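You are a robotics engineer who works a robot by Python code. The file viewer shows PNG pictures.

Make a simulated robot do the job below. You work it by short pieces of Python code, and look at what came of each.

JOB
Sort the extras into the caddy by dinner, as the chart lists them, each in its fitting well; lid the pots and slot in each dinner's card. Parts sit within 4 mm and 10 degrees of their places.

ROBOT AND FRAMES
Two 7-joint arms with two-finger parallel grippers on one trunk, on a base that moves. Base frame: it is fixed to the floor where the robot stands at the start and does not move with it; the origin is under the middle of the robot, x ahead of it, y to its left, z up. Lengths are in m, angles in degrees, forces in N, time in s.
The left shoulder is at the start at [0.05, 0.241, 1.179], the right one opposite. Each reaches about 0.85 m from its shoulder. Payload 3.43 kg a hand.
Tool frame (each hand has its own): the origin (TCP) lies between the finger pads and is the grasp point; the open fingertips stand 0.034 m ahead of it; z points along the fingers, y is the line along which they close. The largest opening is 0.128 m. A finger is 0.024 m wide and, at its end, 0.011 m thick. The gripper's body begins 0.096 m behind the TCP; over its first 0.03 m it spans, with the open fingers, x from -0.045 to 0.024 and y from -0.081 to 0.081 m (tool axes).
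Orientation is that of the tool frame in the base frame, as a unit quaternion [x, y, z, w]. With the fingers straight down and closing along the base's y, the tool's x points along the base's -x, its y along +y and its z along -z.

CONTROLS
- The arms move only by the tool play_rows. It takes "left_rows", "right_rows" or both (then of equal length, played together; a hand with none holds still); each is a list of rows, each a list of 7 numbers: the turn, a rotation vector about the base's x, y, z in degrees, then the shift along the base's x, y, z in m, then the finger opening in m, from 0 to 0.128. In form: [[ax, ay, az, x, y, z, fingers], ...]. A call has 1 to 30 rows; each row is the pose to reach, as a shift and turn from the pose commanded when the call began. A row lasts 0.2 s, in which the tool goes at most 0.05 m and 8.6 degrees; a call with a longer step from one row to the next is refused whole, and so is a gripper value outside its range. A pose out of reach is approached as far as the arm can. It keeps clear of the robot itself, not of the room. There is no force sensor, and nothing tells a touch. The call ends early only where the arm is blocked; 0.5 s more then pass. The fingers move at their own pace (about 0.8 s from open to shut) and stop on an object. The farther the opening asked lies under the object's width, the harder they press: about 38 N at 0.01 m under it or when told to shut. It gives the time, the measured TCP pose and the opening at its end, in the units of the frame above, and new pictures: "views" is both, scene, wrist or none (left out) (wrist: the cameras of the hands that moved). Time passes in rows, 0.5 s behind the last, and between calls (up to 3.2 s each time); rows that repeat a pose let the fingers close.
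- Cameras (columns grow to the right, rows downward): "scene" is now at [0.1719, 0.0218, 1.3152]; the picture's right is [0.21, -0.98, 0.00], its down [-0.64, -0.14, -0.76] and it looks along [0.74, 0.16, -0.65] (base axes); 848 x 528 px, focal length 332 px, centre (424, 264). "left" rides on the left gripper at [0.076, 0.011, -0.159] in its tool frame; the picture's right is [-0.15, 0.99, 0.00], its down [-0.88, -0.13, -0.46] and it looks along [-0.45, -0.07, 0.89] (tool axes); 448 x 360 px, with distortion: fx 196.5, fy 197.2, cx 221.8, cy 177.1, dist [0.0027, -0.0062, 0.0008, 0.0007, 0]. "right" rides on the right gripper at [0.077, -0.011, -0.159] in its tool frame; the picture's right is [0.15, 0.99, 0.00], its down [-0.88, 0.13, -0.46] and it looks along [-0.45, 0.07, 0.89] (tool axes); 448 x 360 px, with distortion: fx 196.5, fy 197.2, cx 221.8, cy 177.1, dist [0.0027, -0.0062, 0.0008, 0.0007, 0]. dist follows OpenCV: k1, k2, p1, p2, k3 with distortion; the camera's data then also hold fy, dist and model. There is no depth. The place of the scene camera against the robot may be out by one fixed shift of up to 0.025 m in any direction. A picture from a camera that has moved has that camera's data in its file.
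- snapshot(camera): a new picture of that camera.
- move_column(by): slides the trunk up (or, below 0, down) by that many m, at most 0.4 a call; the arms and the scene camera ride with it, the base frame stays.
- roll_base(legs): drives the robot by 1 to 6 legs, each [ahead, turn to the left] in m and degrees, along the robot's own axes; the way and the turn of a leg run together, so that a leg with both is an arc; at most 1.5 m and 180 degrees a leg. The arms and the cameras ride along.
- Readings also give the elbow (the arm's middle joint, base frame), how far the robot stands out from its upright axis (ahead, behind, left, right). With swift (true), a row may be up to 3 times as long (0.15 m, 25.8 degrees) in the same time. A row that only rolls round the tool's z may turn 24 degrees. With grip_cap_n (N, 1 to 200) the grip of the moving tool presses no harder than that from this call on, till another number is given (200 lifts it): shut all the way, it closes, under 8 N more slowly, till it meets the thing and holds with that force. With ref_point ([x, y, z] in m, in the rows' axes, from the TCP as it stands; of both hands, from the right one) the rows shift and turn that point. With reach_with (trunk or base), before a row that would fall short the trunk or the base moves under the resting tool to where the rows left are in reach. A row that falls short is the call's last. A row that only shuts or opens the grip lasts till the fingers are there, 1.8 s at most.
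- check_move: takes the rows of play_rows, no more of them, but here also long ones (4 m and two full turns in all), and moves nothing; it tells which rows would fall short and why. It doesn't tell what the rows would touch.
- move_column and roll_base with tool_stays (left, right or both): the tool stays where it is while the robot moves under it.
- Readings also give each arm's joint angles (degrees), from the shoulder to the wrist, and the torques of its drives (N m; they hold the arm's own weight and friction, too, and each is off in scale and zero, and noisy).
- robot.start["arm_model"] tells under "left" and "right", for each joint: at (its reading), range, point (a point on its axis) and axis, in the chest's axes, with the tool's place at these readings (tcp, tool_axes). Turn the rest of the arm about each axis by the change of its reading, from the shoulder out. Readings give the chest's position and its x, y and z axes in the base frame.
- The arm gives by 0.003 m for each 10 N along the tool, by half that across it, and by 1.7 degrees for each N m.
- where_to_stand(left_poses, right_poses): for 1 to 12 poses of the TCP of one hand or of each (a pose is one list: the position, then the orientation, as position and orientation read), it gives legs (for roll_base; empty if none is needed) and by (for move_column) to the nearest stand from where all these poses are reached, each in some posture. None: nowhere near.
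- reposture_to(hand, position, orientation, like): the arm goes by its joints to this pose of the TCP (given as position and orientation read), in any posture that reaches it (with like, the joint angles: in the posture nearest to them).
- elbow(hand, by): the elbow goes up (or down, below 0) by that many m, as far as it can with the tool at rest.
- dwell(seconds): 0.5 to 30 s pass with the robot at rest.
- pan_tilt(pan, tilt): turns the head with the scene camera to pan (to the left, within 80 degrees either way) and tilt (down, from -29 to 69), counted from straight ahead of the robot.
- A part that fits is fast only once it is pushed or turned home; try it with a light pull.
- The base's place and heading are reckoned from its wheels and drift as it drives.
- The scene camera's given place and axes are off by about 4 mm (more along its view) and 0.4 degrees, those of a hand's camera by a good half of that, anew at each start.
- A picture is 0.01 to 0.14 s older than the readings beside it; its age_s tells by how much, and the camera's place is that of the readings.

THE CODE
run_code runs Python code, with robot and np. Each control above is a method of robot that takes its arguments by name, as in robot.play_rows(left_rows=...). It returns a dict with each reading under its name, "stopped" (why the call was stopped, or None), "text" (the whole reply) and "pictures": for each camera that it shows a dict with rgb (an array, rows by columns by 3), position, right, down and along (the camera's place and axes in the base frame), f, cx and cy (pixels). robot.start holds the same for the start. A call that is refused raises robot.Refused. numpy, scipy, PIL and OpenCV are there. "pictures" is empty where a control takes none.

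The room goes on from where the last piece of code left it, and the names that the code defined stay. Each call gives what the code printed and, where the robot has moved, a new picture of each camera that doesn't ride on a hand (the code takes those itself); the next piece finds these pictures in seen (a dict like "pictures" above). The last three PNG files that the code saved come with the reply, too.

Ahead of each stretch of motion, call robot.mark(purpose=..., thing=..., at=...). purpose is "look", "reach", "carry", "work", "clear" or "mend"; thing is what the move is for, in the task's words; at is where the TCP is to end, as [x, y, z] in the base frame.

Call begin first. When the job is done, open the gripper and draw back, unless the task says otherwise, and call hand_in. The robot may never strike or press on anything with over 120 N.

Request:
begin()

```text
The code runs in /workdir/runs/start0.
clock: 0.0
left_position: [0.3627, 0.2962, 1.1498]
left_orientation: [-0.001, 1.0, 0.0, 0.001]
left_width: 0.1281
left_joint angles: [-14.1, 130.5, 34.5, 110.8, -48.2, 88.8, -142.1]
left_joint torques: [6.68, 5.83, 4.69, -3.61, -0.06, -0.05, 0.03]
left_elbow: [0.1159, 0.4689, 1.3793]
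right_position: [0.437, -0.0552, 1.2019]
right_orientation: [0.0, 1.0, 0.002, 0.0]
right_width: 0.1279
right_joint angles: [116.3, 15.6, -78.7, 77.5, -67.5, 112.2, -111.0]
right_joint torques: [12.73, 0.84, 5.85, -1.95, 0.13, 0.02, 0.0]
right_elbow: [0.3208, -0.3058, 1.3145]
trunk travel left (down, up): [-0.35, 0.051]
robot x, y, heading: [-0.0032, -0.0028, 0.2]
stands out: [0.482, 0.28, 0.544, 0.372]
chest position: [0.0003, -0.0, 1.1788]
chest axes: [[1.0, 0.0, 0.0], [0.0, 1.0, 0.0], [0.0, 0.0, 1.0]]
head pan, tilt: [12.1, 40.9]
at 0 s; pictures: scene
```

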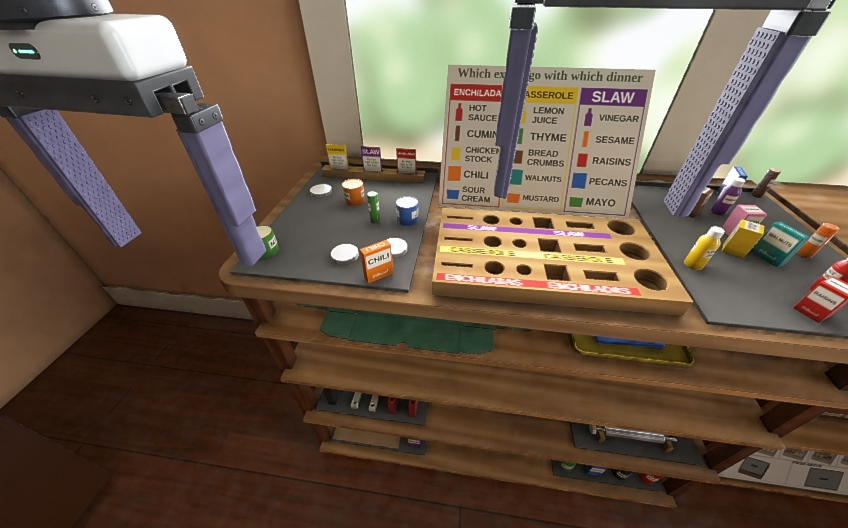

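```python
from PIL import Image
import cv2, json
print(robot.start.keys())
print(robot.start['text'] if 'text' in robot.start else '')
print(robot.start['arm_model'])
p=robot.start['pictures']['scene']
print({k:v for k,v in p.items() if k!='rgb'})
def save(im,name,box=None,s=1):
    I=Image.fromarray(im['rgb'] if isinstance(im,dict) else im)
    if box: I=I.crop(box)
    if s!=1: I=I.resize((int(I.width*s),int(I.height*s)),Image.LANCZOS)
    I.save(name)
S0=p
save(p,'a.png',(220,40,848,340),2.5)
L=robot.snapshot(camera='left');R=robot.snapshot(camera='right')
print(L['text'])
L0=L['pictures']['left'];R0=R['pictures']['right']
save(L0,'l.png',s=2);save(R0,'r.png',s=2)
print({k:v for k,v in L0.items() if k!='rgb'})
```

```text
dict_keys(['stopped', 'text', 'clock', 'left_position', 'left_orientation', 'left_width', 'left_joint angles', 'left_joint torques', 'left_elbow', 'right_position', 'right_orientation', 'right_width', 'right_joint angles', 'right_joint torques', 'right_elbow', 'trunk travel left (down, up)', 'robot x, y, heading', 'stands out', 'chest position', 'chest axes', 'head pan, tilt', 'pictures', 'arm_model'])
clock: 0.0
left_position: [0.3627, 0.2962, 1.1498]
left_orientation: [-0.001, 1.0, 0.0, 0.001]
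left_width: 0.1281
left_joint angles: [-14.1, 130.5, 34.5, 110.8, -48.2, 88.8, -142.1]
left_joint torques: [6.68, 5.83, 4.69, -3.61, -0.06, -0.05, 0.03]
left_elbow: [0.1159, 0.4689, 1.3793]
right_position: [0.437, -0.0552, 1.2019]
right_orientation: [0.0, 1.0, 0.002, 0.0]
right_width: 0.1279
right_joint angles: [116.3, 15.6, -78.7, 77.5, -67.5, 112.2, -111.0]
right_joint torques: [12.73, 0.84, 5.85, -1.95, 0.13, 0.02, 0.0]
right_elbow: [0.3208, -0.3058, 1.3145]
trunk travel left (down, up): [-0.35, 0.051]
robot x, y, heading: [-0.0032, -0.0028, 0.2]
stands out: [0.482, 0.28, 0.544, 0.372]
chest position: [0.0003, -0.0, 1.1788]
chest axes: [[1.0, 0.0, 0.0], [0.0, 1.0, 0.0], [0.0, 0.0, 1.0]]
head pan, tilt: [12.1, 40.9]
{'left': {'at': [-14.05, 130.52, 34.53, 110.84, -48.18, 88.82, -142.05], 'range': [[-66.0, 170.0], [-23.0, 147.0], [-147.0, 147.0], [2.0, 144.0], [-164.0, 164.0], [-115.0, 115.0], [-172.0, 172.0]], 'point': [[0.05, 0.1767, 0.0], [0.05, 0.2411, 0.0], [0.0647, 0.3118, 0.0586], [0.117, 0.4694, 0.1998], [0.2021, 0.422, 0.2111], [0.3629, 0.2966, 0.2069], [0.3629, 0.2966, 0.1519]], 'axis': [[0.0, -1.0, 0.0], [0.9701, 0.0, -0.2428], [-0.1577, -0.7601, -0.6303], [0.3979, 0.5353, -0.7451], [-0.7885, 0.6147, 0.0205], [0.6148, 0.7887, 0.0001], [-0.0001, 0.0, 1.0]], 'slides': [False, False, False, False, False, False, False], 'tcp': [0.3629, 0.2966, -0.0291], 'tool_axes': [[-1.0, -0.0002, -0.0001], [-0.0002, 1.0, 0.0], [0.0001, 0.0, -1.0]]}, 'right': {'at': [116.34, 15.64, -78.69, 77.54, -67.53, 112.15, -111.04], 'range': [[-66.0, 170.0], [-23.0, 147.0], [-147.0, 147.0], [2.0, 144.0], [-164.0, 164.0], [-115.0, 115.0], [-172.0, 172.0]], 'point': [[0.05, -0.1768, 0.0], [0.05, -0.2412, 0.0], [0.1303, -0.2662, 0.0397], [0.3205, -0.3058, 0.1383], [0.3687, -0.2322, 0.1817],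 [0.4365, -0.056, 0.2589], [0.4365, -0.0559, 0.2039]], 'axis': [[0.0, -1.0, 0.0], [0.4437, 0.0, -0.8962], [0.863, -0.2696, 0.4273], [-0.4825, -0.1889, 0.8553], [0.3325, 0.8639, 0.3783], [-0.9332, 0.3593, -0.0003], [0.0008, 0.0012, -1.0]], 'slides': [False, False, False, False, False, False, False], 'tcp': [0.4367, -0.0557, 0.0229], 'tool_axes': [[-1.0, 0.0004, -0.0008], [0.0004, 1.0, 0.0012], [0.0008, 0.0012, -1.0]]}}
{'position': array([0.1719, 0.0218, 1.3152]), 'right': array([ 0.2092, -0.9779,  0.    ]), 'down': array([-0.6404, -0.137 , -0.7557]), 'along': array([ 0.739 ,  0.1581, -0.6549]), 'f': 331.8, 'cx': 424.0, 'cy': 264.0, 'age_s': 0.02}
taken
{'position': array([0.2866, 0.3083, 1.3099]), 'right': array([1.462e-01, 9.892e-01, 8.000e-04]), 'down': array([ 0.8804, -0.1305,  0.456 ]), 'along': array([ 0.4512, -0.066 , -0.89  ]), 'f': 196.5, 'cx': 221.8, 'cy': 177.1, 'fy': 197.2, 'dist': array([ 0.0027, -0.0062,  0.0008,  0.0007,  0.    ]), 'model': 'radial', 'age_s': 0.042}
at 0 s; pictures: a.png, l.png, r.png
```

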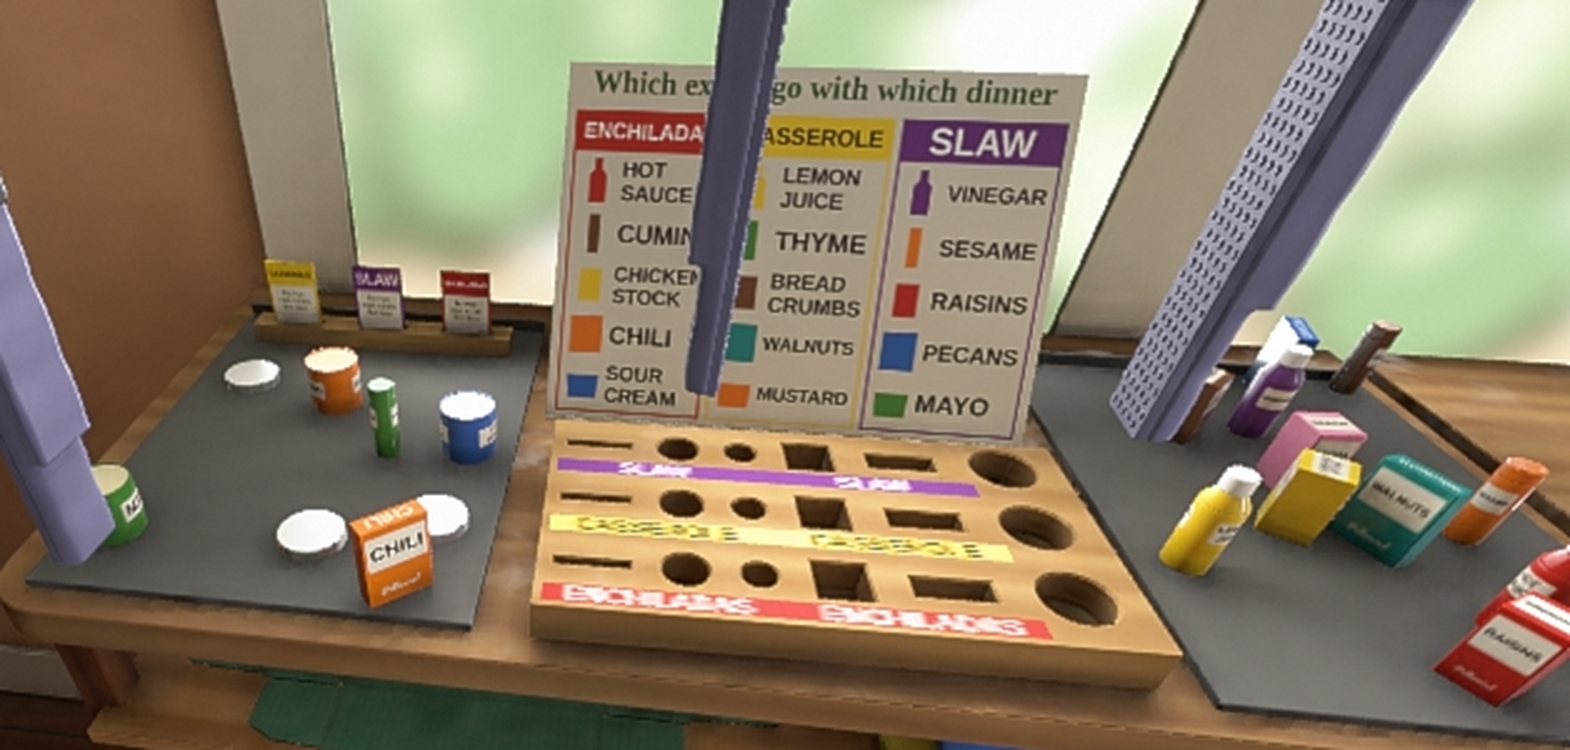

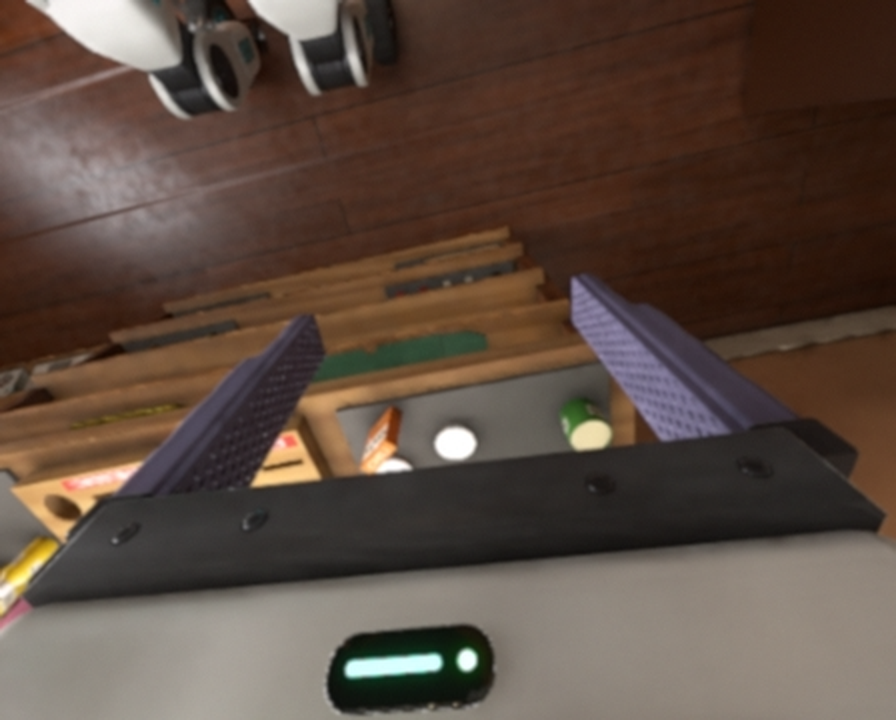

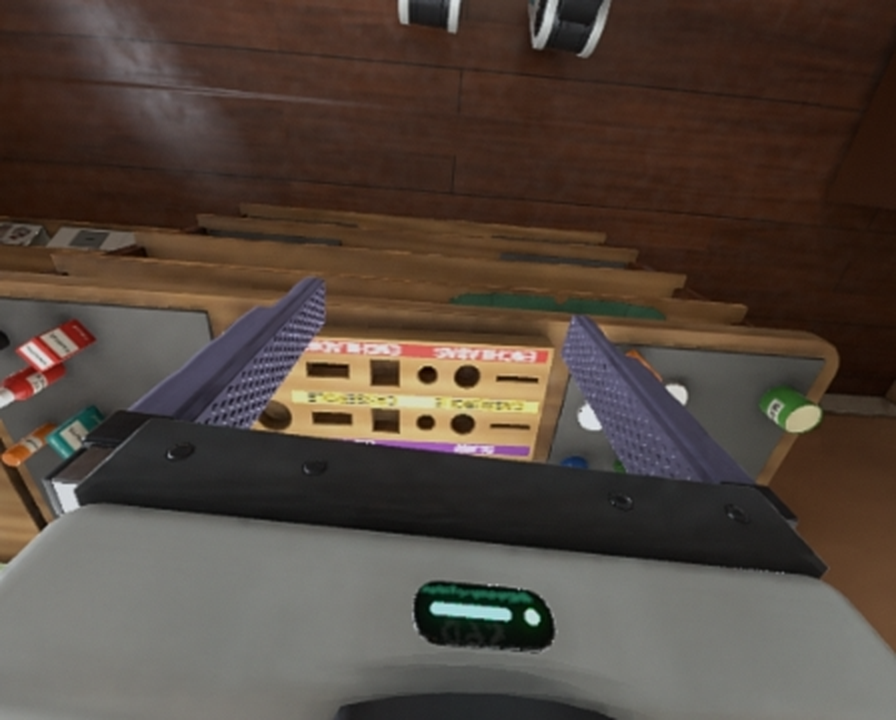

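```python
from scipy.spatial.transform import Rotation as Rot
def ray(c,u,v):
    if 'dist' in c:
        K=np.array([[c['f'],0,c['cx']],[0,c['fy'],c['cy']],[0,0,1]])
        x,y=cv2.undistortPoints(np.array([[[u,v]]],float),K,np.array(c['dist']))[0,0]
    else:
        x=(u-c['cx'])/c['f'];y=(v-c['cy'])/c['f']
    d=x*np.array(c['right'])+y*np.array(c['down'])+np.array(c['along'])
    return np.array(c['position']),d/np.linalg.norm(d)
def onz(c,u,v,z):
    o,d=ray(c,u,v);return o+d*(z-o[2])/d[2]
def proj(c,P):
    P=np.atleast_2d(P)-np.array(c['position'])
    M=np.array([c['right'],c['down'],c['along']])
    q=P@M.T;x=q[:,0]/q[:,2];y=q[:,1]/q[:,2]
    if 'dist' in c:
        k1,k2,p1,p2,k3=c['dist'];r2=x*x+y*y;f=1+k1*r2+k2*r2*r2
        x,y=x*f+2*p1*x*y+p2*(r2+2*x*x),y*f+p1*(r2+2*y*y)+2*p2*x*y
    return np.stack([c['f']*x+c['cx'],c.get('fy',c['f'])*y+c['cy']],1)
def tri(obs):
    A=np.zeros((3,3));b=np.zeros(3);rs=[]
    for c,u,v in obs:
        o,d=ray(c,u,v);M=np.eye(3)-np.outer(d,d);A+=M;b+=M@o;rs.append((M,o))
    P=np.linalg.solve(A,b)
    return P,[round(float(np.linalg.norm(M@(P-o)))*1000,1) for M,o in rs]
np.set_printoptions(precision=4,suppress=True,linewidth=150)
robot.mark(purpose='look',thing='extras on the right mat',at=[0.437,-0.055,1.202])
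r=robot.pan_tilt(pan=-35,tilt=40)
S1=r['pictures']['scene'];print({k:v for k,v in S1.items() if k!='rgb'})
save(S1,'a.png',(200,60,700,360),3)
```

```text
{'position': array([ 0.1562, -0.0603,  1.3169]), 'right': array([-0.5728, -0.8197,  0.    ]), 'down': array([-0.5266,  0.368 , -0.7663]), 'along': array([ 0.6282, -0.4389, -0.6425]), 'f': 331.8, 'cx': 424.0, 'cy': 264.0, 'age_s': 0.04}
at 2 s; pictures: scene, a.png
```

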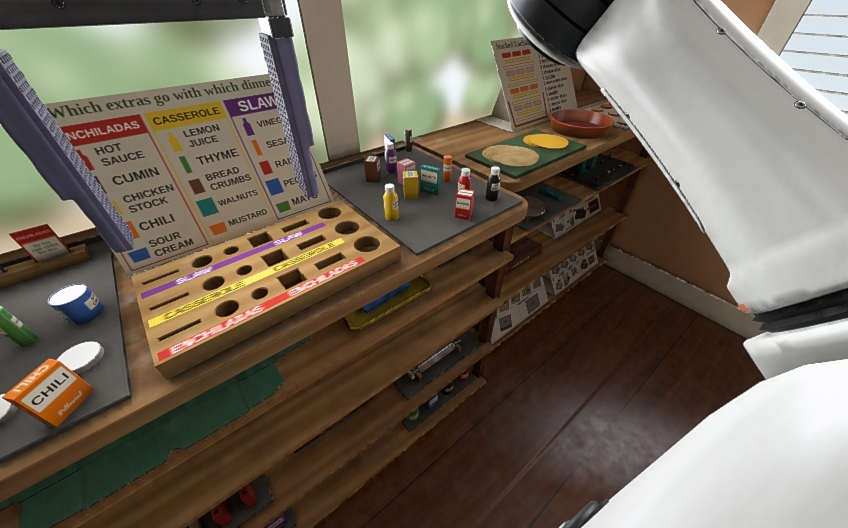

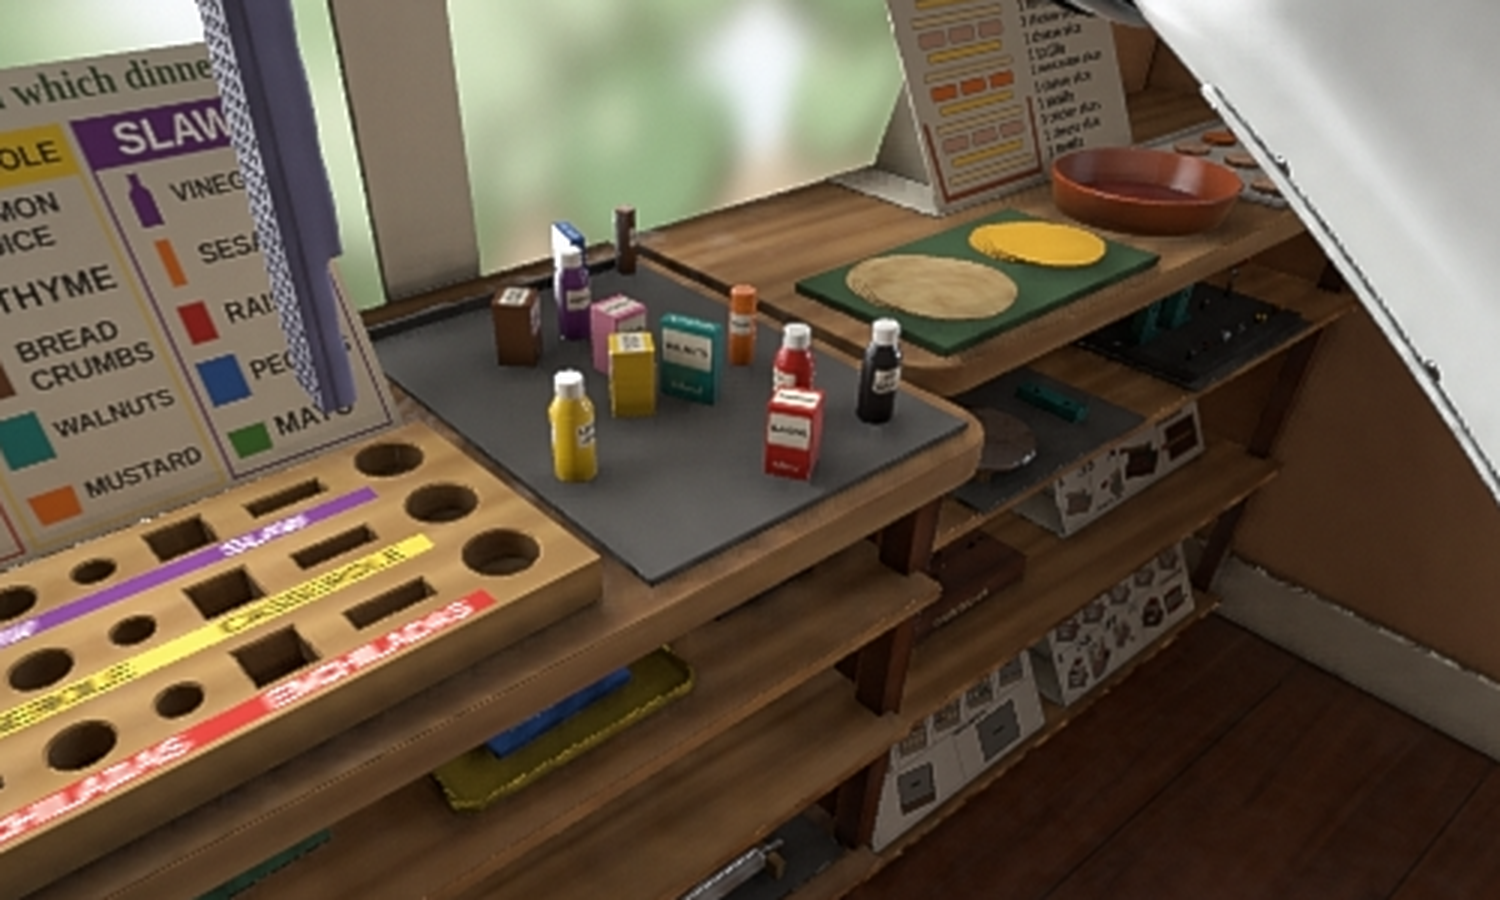

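```python
from PIL import ImageDraw
def zoom(c,box,s,name=None,pts=None,lines=None,step=10,gamma=1.0):
    a=c['rgb']
    if gamma!=1: a=(255*(a/255.)**gamma).astype(np.uint8)
    I=Image.fromarray(a).crop(box);I=I.resize((int(I.width*s),int(I.height*s)),Image.BICUBIC)
    D=ImageDraw.Draw(I)
    f=lambda u,v:((u+.5-box[0])*s,(v+.5-box[1])*s)
    for u in range((box[0]//step+1)*step,box[2],step):
        x=f(u,0)[0];D.line([x,0,x,6],fill='cyan');D.text((x-8,7),str(u),fill='cyan')
    for v in range((box[1]//step+1)*step,box[3],step):
        y=f(0,v)[1];D.line([0,y,6,y],fill='cyan');D.text((8,y-5),str(v),fill='cyan')
    if pts is not None:
        for u,v in pts:
            x,y=f(u,v);D.ellipse([x-2,y-2,x+2,y+2],outline='magenta')
    if lines is not None:
        for l in lines:
            D.line([f(u,v) for u,v in l],fill='lime',width=1)
    if name:I.save(name)
    return I
zoom(S0,(420,195,720,335),5,'a.png')
zoom(S1,(120,190,430,390),5,'b.png')
zoom(R0,(90,145,310,245),7,'c.png')
```

```text
at 2 s; pictures: a.png, b.png, c.png
```

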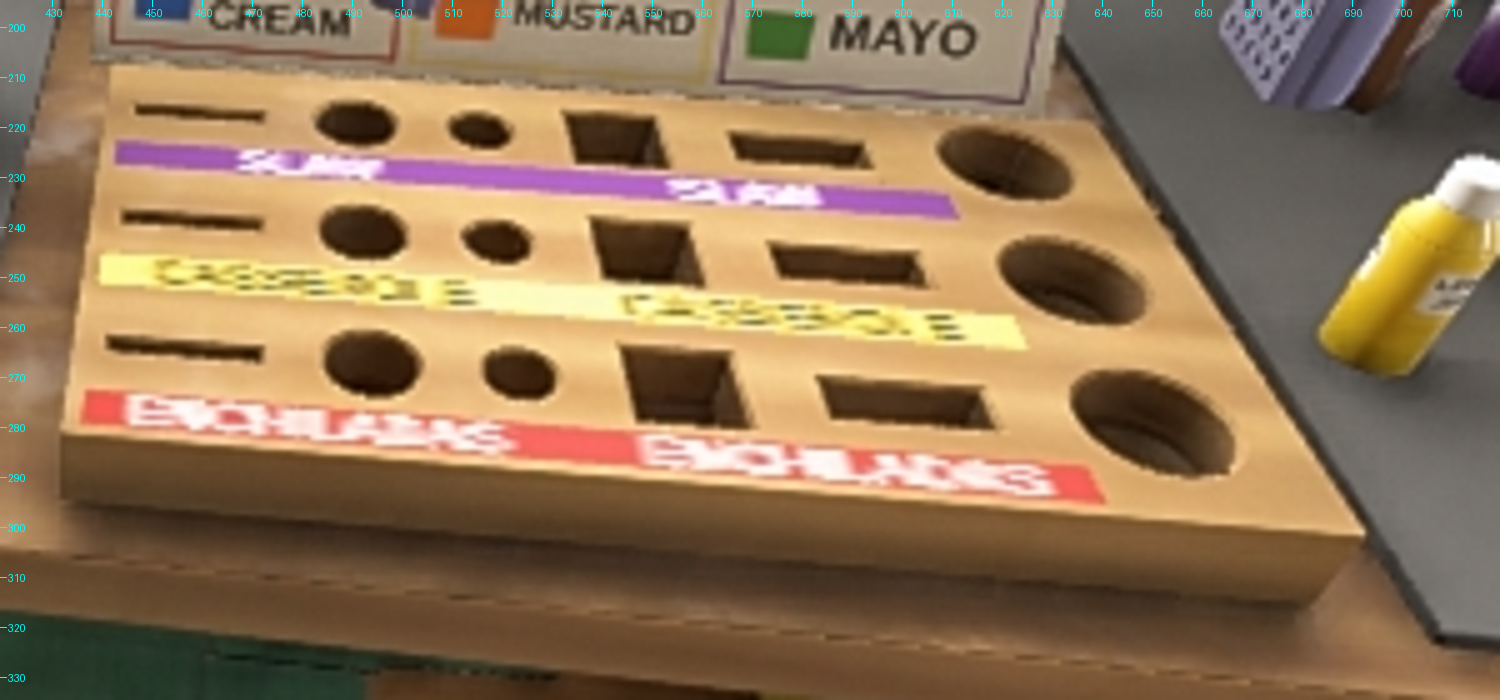

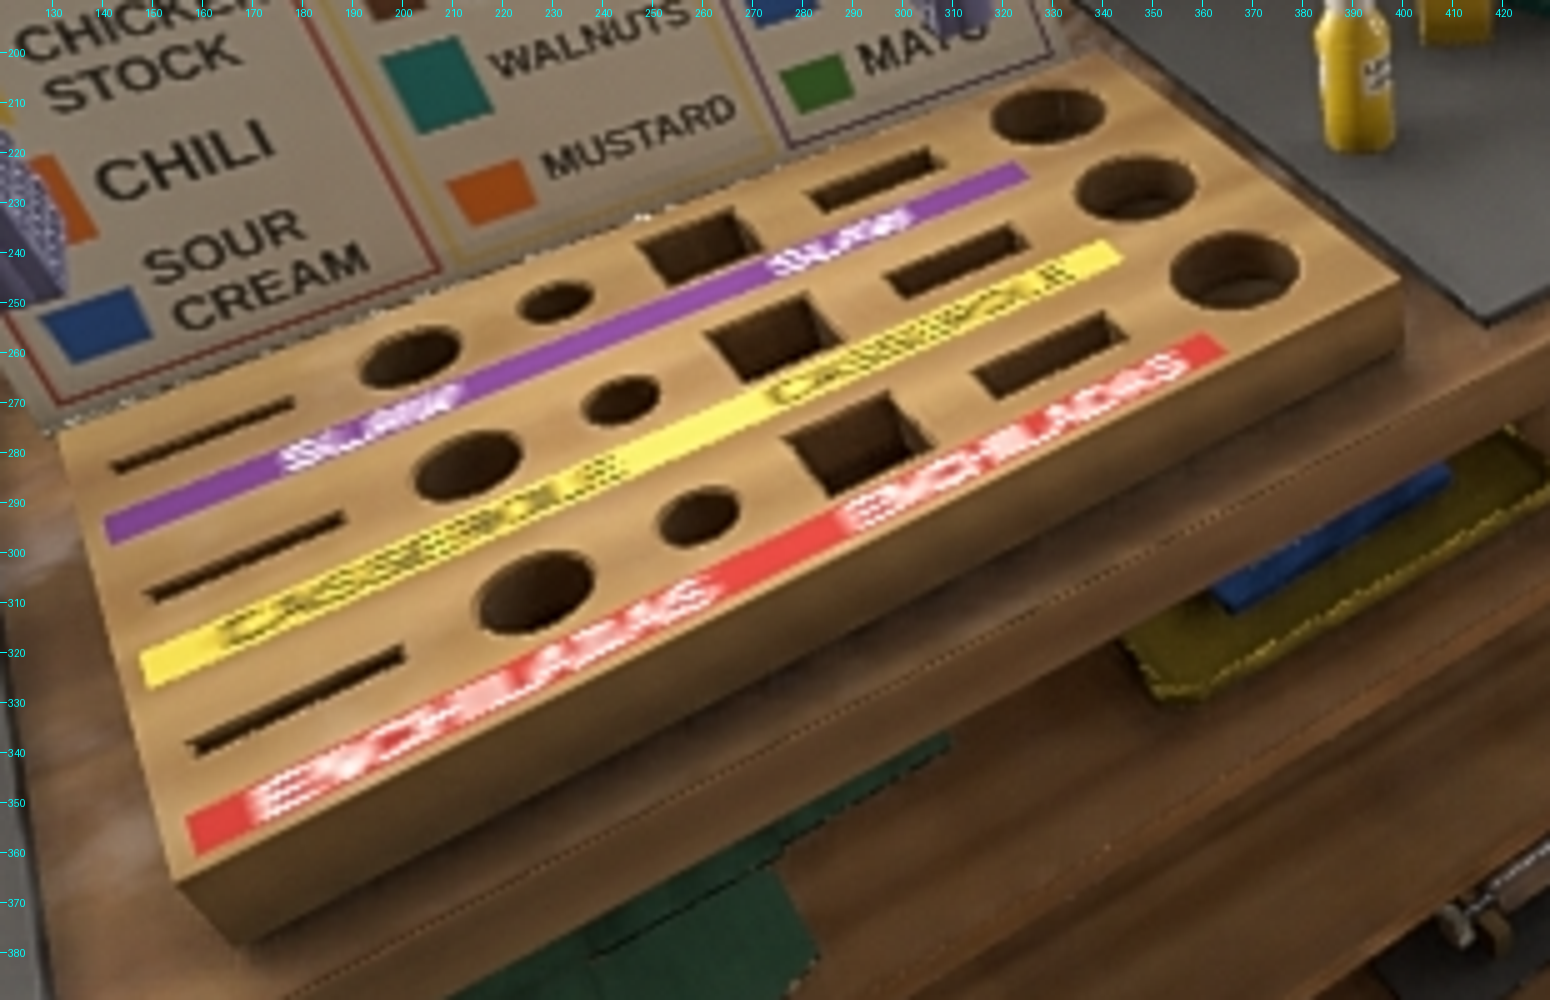

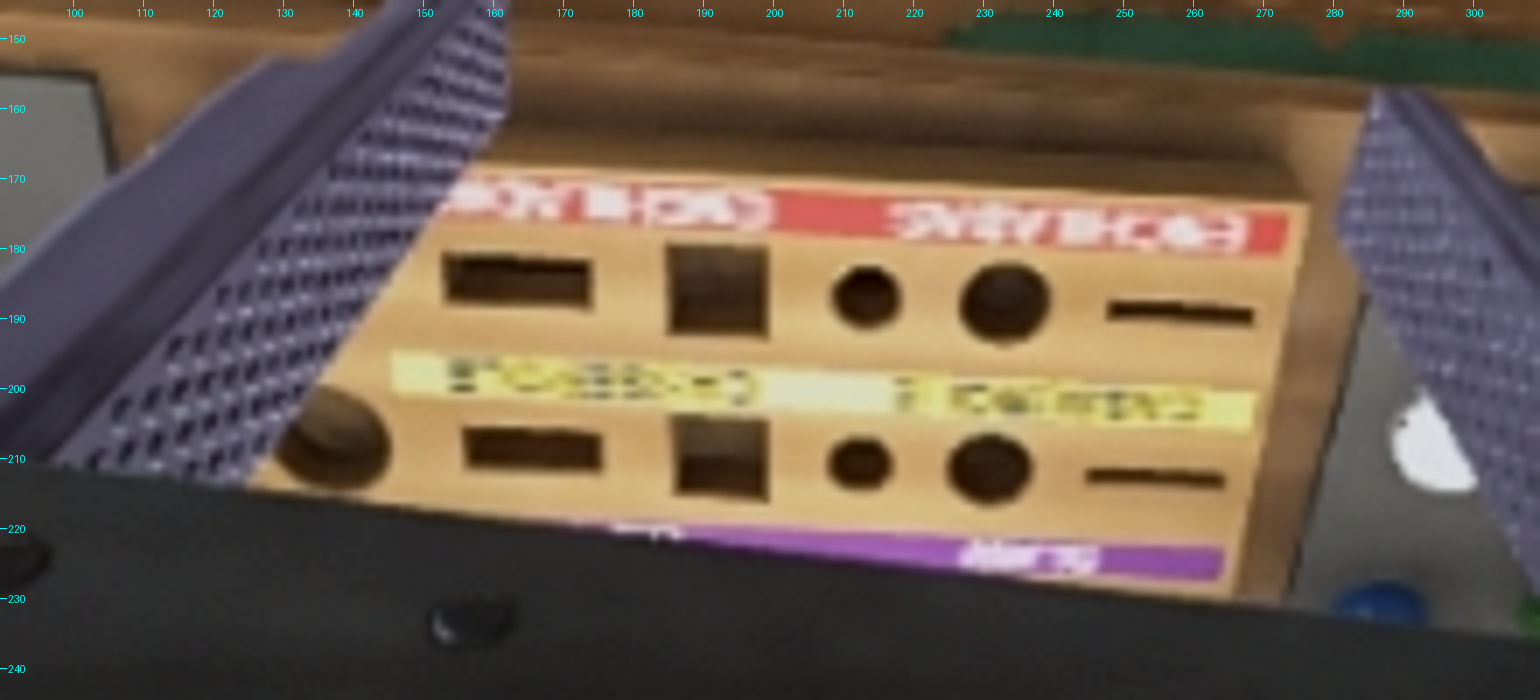

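```python
def zp(box,s,X,Y): return (box[0]+X/s-.5,box[1]+Y/s-.5)
def blob(c,u,v,rad=14,thr=None):
    # centroid of the dark hole near (u,v)
    s=6;b=(int(u)-rad*2,int(v)-rad,int(u)+rad*2+1,int(v)+rad+1)
    I=np.array(Image.fromarray(c['rgb']).crop(b).resize(((b[2]-b[0])*s,(b[3]-b[1])*s),Image.BICUBIC)).astype(float)
    g=I[...,0];y0=int((v+.5-b[1])*s);x0=int((u+.5-b[0])*s)
    hi=np.percentile(g,70);lo=np.percentile(g[y0-6:y0+7,x0-6:x0+7],30)
    m=(g<(thr or (0.62*hi+0.38*lo))).astype(np.uint8)
    n,lab=cv2.connectedComponents(m);k=lab[y0,x0]
    ys,xs=np.nonzero(lab==k)
    return (b[0]+(xs.mean()+.5)/s-.5,b[1]+(ys.mean()+.5)/s-.5)
o0={'E':[(185,349),(373,364),(520,373),(686,386),(906,402),(1153,423)],'C':[(192,220),(363,232),(497,241),(647,250),(848,264),(1072,281)],'S':[(200,113),(356,123),(480,131),(616,139),(800,150),(1006,163)]}
o1={'E':[(297,701),(535,592),(698,516),(859,443),(1051,355),(1235,270)],'C':[(246,557),(468,467),(621,401),(775,337),(958,261),(1136,188)],'S':[(203,436),(410,357),(556,302),(701,246),(876,179),(1048,116)]}
oR={'E':[(1181,313),(1005,303),(867,296),(718,291),(518,282)],'C':[(1155,478),(989,469),(861,463),(721,458),(533,449)]}
for k in 'ECS':
    for i in range(6):
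        a=zp((420,195),5,*o0[k][i]);b=zp((120,190),5,*o1[k][i])
        print(k,i,tri([(S0,*a),(S1,*b)]),end=' ')
        if k in oR and i<5:
            c=zp((90,145),7,*oR[k][i]);print(tri([(S0,*a),(S1,*b),(R0,*c)]))
        else: print()
zoom(S0,(220,130,450,300),6,'a.png')
zoom(L0,(140,170,330,250),8,'b.png')
zoom(R0,(280,150,430,250),8,'c.png')
```

```text
E 0 (array([0.629 , 0.0593, 0.9204]), [0.0, 0.0]) (array([0.586 , 0.0532, 0.9567]), [2.6, 4.8, 2.3])
E 1 (array([ 0.6367, -0.0081,  0.9192]), [0.3, 0.3]) (array([ 0.59  , -0.0077,  0.9581]), [2.7, 5.5, 2.9])
E 2 (array([ 0.6445, -0.0601,  0.9177]), [0.2, 0.2]) (array([ 0.5935, -0.0543,  0.9594]), [3.0, 5.8, 3.0])
E 3 (array([ 0.6431, -0.1159,  0.9231]), [0.1, 0.1]) (array([ 0.5985, -0.1051,  0.9592]), [2.1, 5.7, 3.8])
E 4 (array([ 0.653 , -0.1912,  0.9211]), [0.1, 0.1]) (array([ 0.6048, -0.1722,  0.9593]), [2.2, 6.2, 4.3])
E 5 (array([ 0.6578, -0.2713,  0.9232]), [0.7, 0.7]) 
C 0 (array([0.7119, 0.0677, 0.9169]), [0.2, 0.2]) (array([0.6545, 0.0596, 0.9583]), [3.3, 5.1, 2.1])
C 1 (array([ 0.719 , -0.0001,  0.9161]), [0.4, 0.4]) (array([ 0.6589, -0.001 ,  0.9588]), [3.5, 5.5, 2.4])
C 2 (array([ 0.7247, -0.0524,  0.9162]), [0.1, 0.1]) (array([ 0.6619, -0.0475,  0.9604]), [3.5, 5.8, 2.7])
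C 3 (array([ 0.7289, -0.1097,  0.9175]), [0.1, 0.1]) (array([ 0.6662, -0.0981,  0.9611]), [3.2, 6.2, 3.4])
C 4 (array([ 0.7334, -0.1845,  0.9195]), [0.0, 0.0]) (array([ 0.6715, -0.1649,  0.9619]), [3.0, 6.2, 3.7])
C 5 (array([ 0.7373, -0.265 ,  0.9218]), [0.2, 0.2]) 
S 0 (array([0.7879, 0.0745, 0.9184]), [0.4, 0.4]) 
S 1 (array([0.7982, 0.0074, 0.9161]), [0.2, 0.2]) 
S 2 (array([ 0.8017, -0.0452,  0.9171]), [0.1, 0.1]) 
S 3 (array([ 0.8063, -0.102 ,  0.918 ]), [0.0, 0.0]) 
S 4 (array([ 0.8105, -0.1767,  0.9203]), [0.1, 0.1]) 
S 5 (array([ 0.8107, -0.2561,  0.9245]), [0.3, 0.3])
at 2 s; pictures: a.png, b.png, c.png
```

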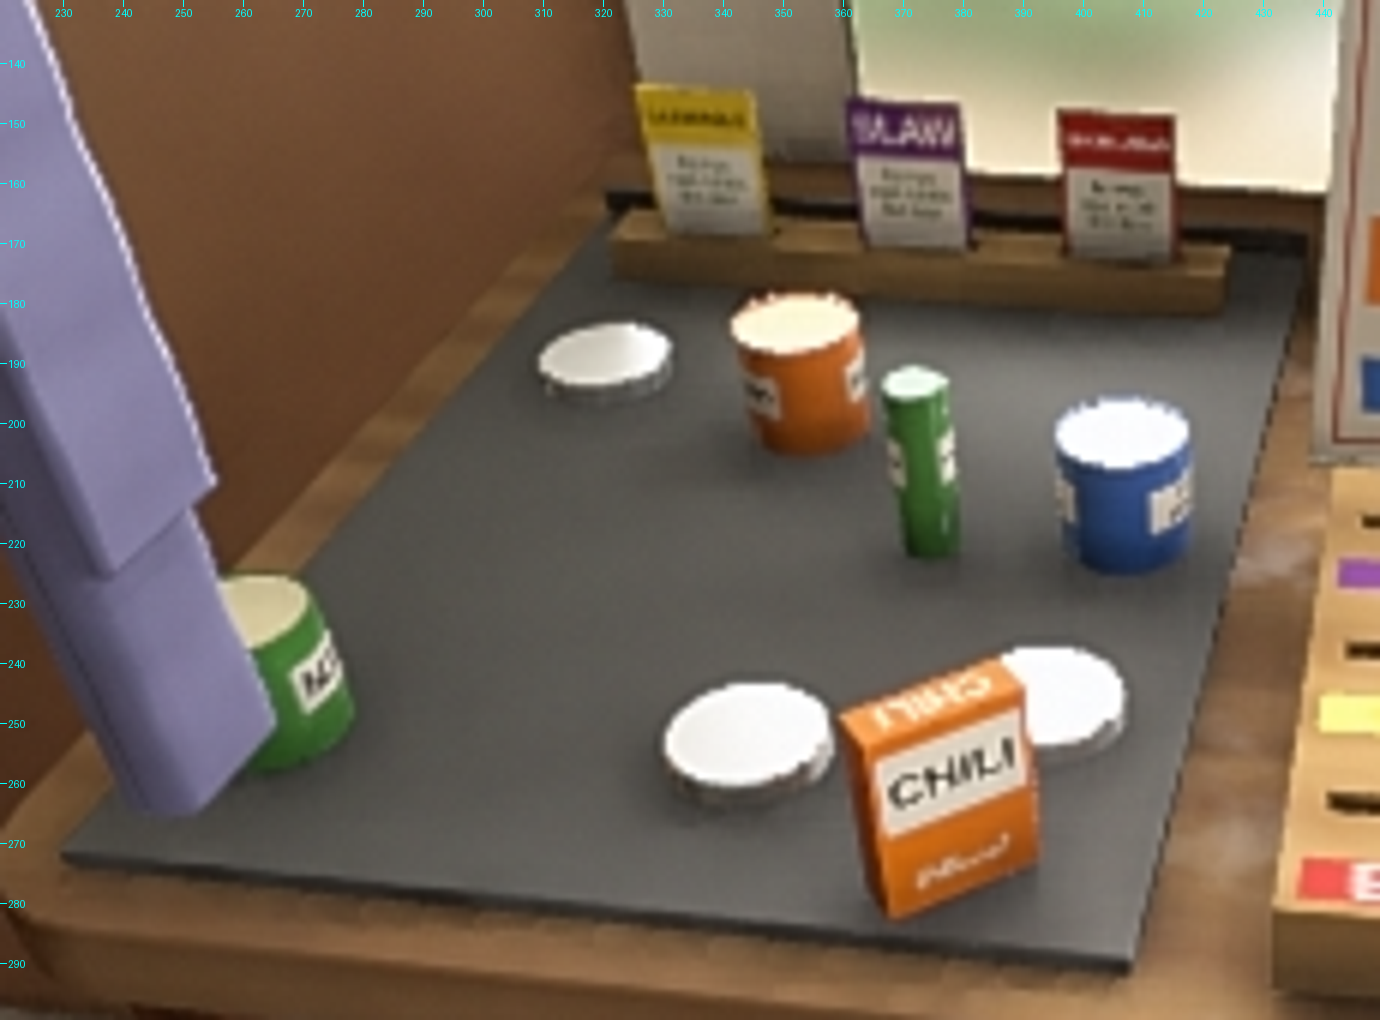

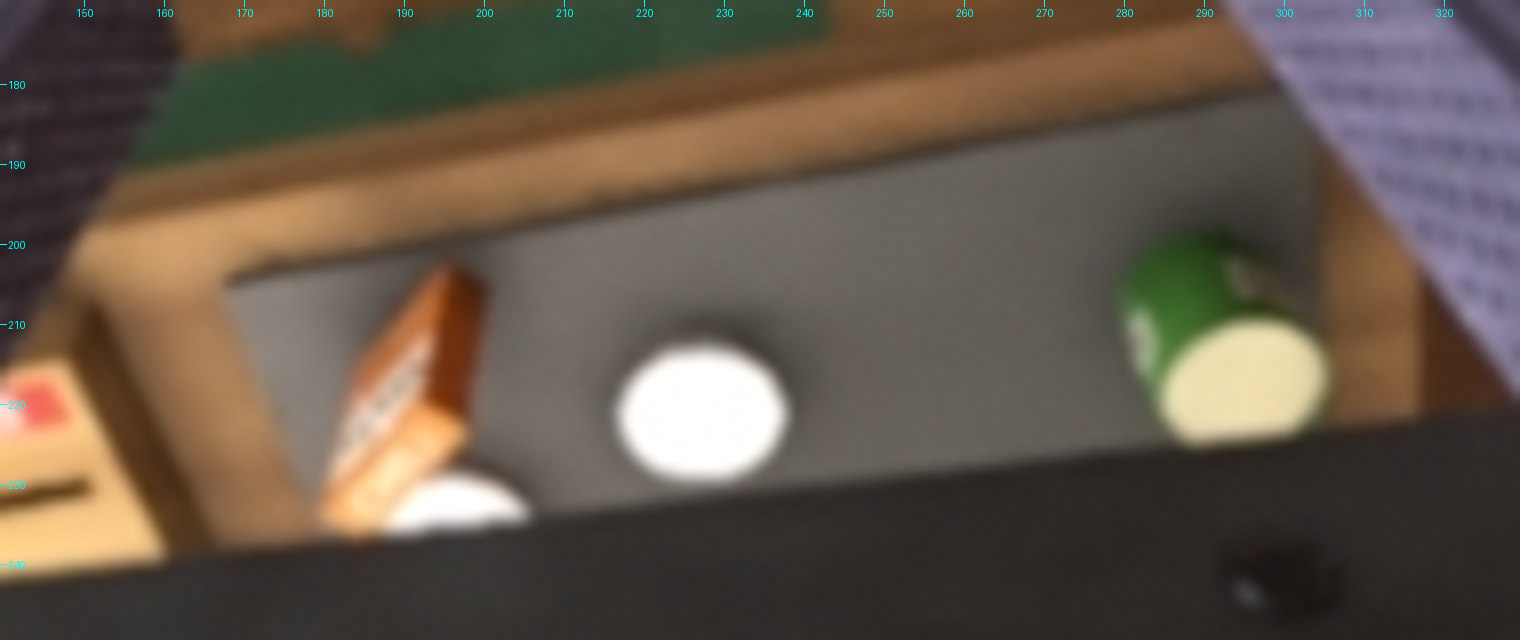

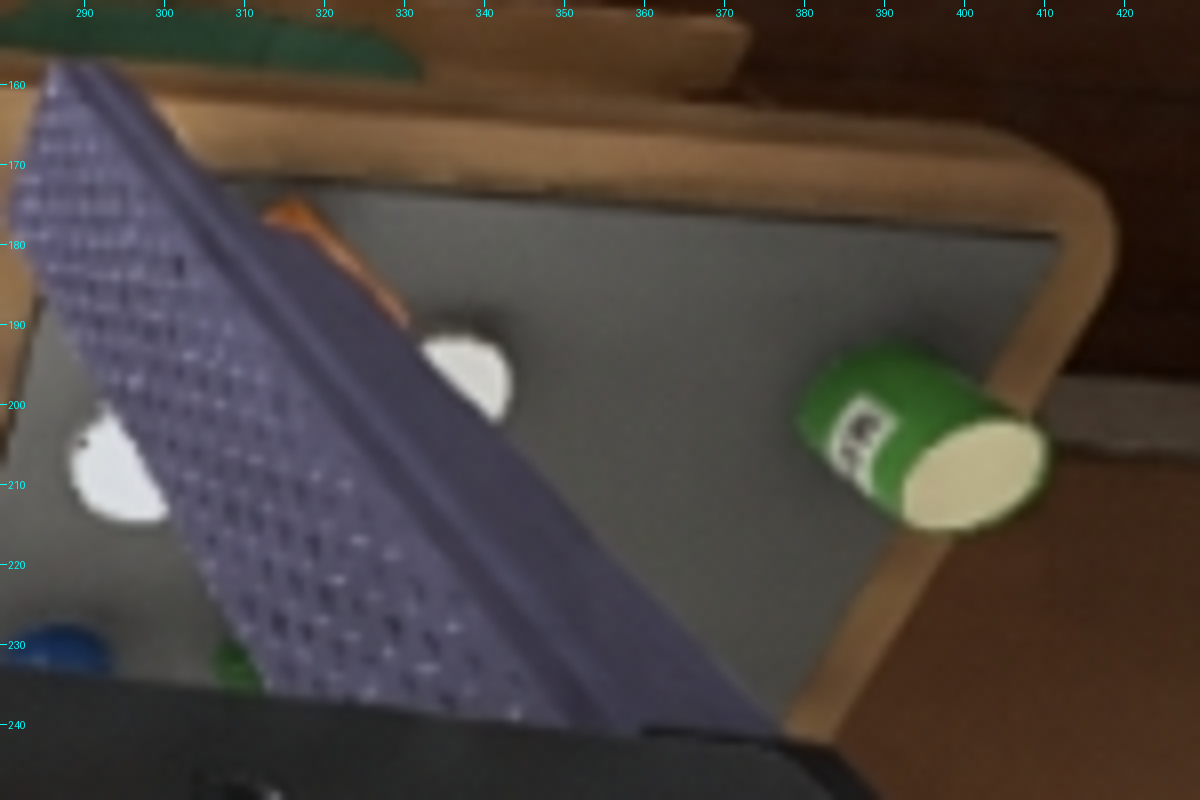

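```python
def tool(r,h):
    return np.array(r[h+'_position']),Rot.from_quat(r[h+'_orientation']).as_matrix()
def tips(r,h):
    p,Rm=tool(r,h);w=r[h+'_width']/2;out=[]
    for sg in (1,-1):
        out.append([p+Rm@np.array([x,sg*y,.034]) for x,y in[(-.012,w),(.012,w),(.012,w+.011),(-.012,w+.011),(-.012,w)]])
    return out
st=robot.start
ln=[proj(S0,np.array(t)) for h in('left','right') for t in tips(st,h)]
ln1=[proj(S1,np.array(t)) for h in('right',) for t in tips(st,h)]
ims=[zoom(S0,(90,200,160,270),7,lines=ln),zoom(S0,(220,220,290,290),7,lines=ln),zoom(S0,(470,160,540,230),7,lines=ln),zoom(S0,(645,170,715,240),7,lines=ln),zoom(S1,(85,200,155,270),7,lines=ln1),zoom(S1,(275,155,345,225),7,lines=ln1)]
def sheet(ims,n,name):
    w=max(i.width for i in ims);h=max(i.height for i in ims)
    I=Image.new('RGB',(w*n,h*((len(ims)+n-1)//n)))
    for k,i in enumerate(ims): I.paste(i,((k%n)*w,(k//n)*h))
    I.save(name)
sheet(ims,3,'a.png')
print(ln,ln1)
lnL=[proj(L0,np.array(t)) for t in tips(st,'left')];lnR=[proj(R0,np.array(t)) for t in tips(st,'right')]
sheet([zoom(L0,(130,125,190,200),8,lines=lnL),zoom(L0,(265,125,325,200),8,lines=lnL),zoom(R0,(130,125,190,200),8,lines=lnR),zoom(R0,(265,125,325,200),8,lines=lnR)],4,'b.png')
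```

```text
[array([[137.2421, 238.6242],
       [115.9598, 253.3757],
       [106.3978, 251.8752],
       [128.0754, 237.2787],
       [137.2421, 238.6242]]), array([[251.4021, 255.382 ],
       [235.506 , 272.1352],
       [246.5311, 273.8653],
       [261.8894, 256.9215],
       [251.4021, 255.382 ]]), array([[502.334 , 192.3611],
       [501.3509, 205.9731],
       [488.2721, 204.518 ],
       [490.021 , 191.0692],
       [502.334 , 192.3611]]), array([[656.5773, 208.5444],
       [665.9842, 224.2899],
       [681.3209, 225.9962],
       [670.8756, 210.0445],
       [656.5773, 208.5444]])] [array([[125.1114, 244.3618],
       [125.3465, 261.0127],
       [105.9665, 266.7604],
       [106.9228, 249.4238],
       [125.1114, 244.3618]]), array([[294.1602, 197.3144],
       [303.1224, 208.2876],
       [315.2379, 204.6944],
       [305.8276, 194.0672],
       [294.1602, 197.3144]])]
at 2 s; pictures: a.png, b.png
```

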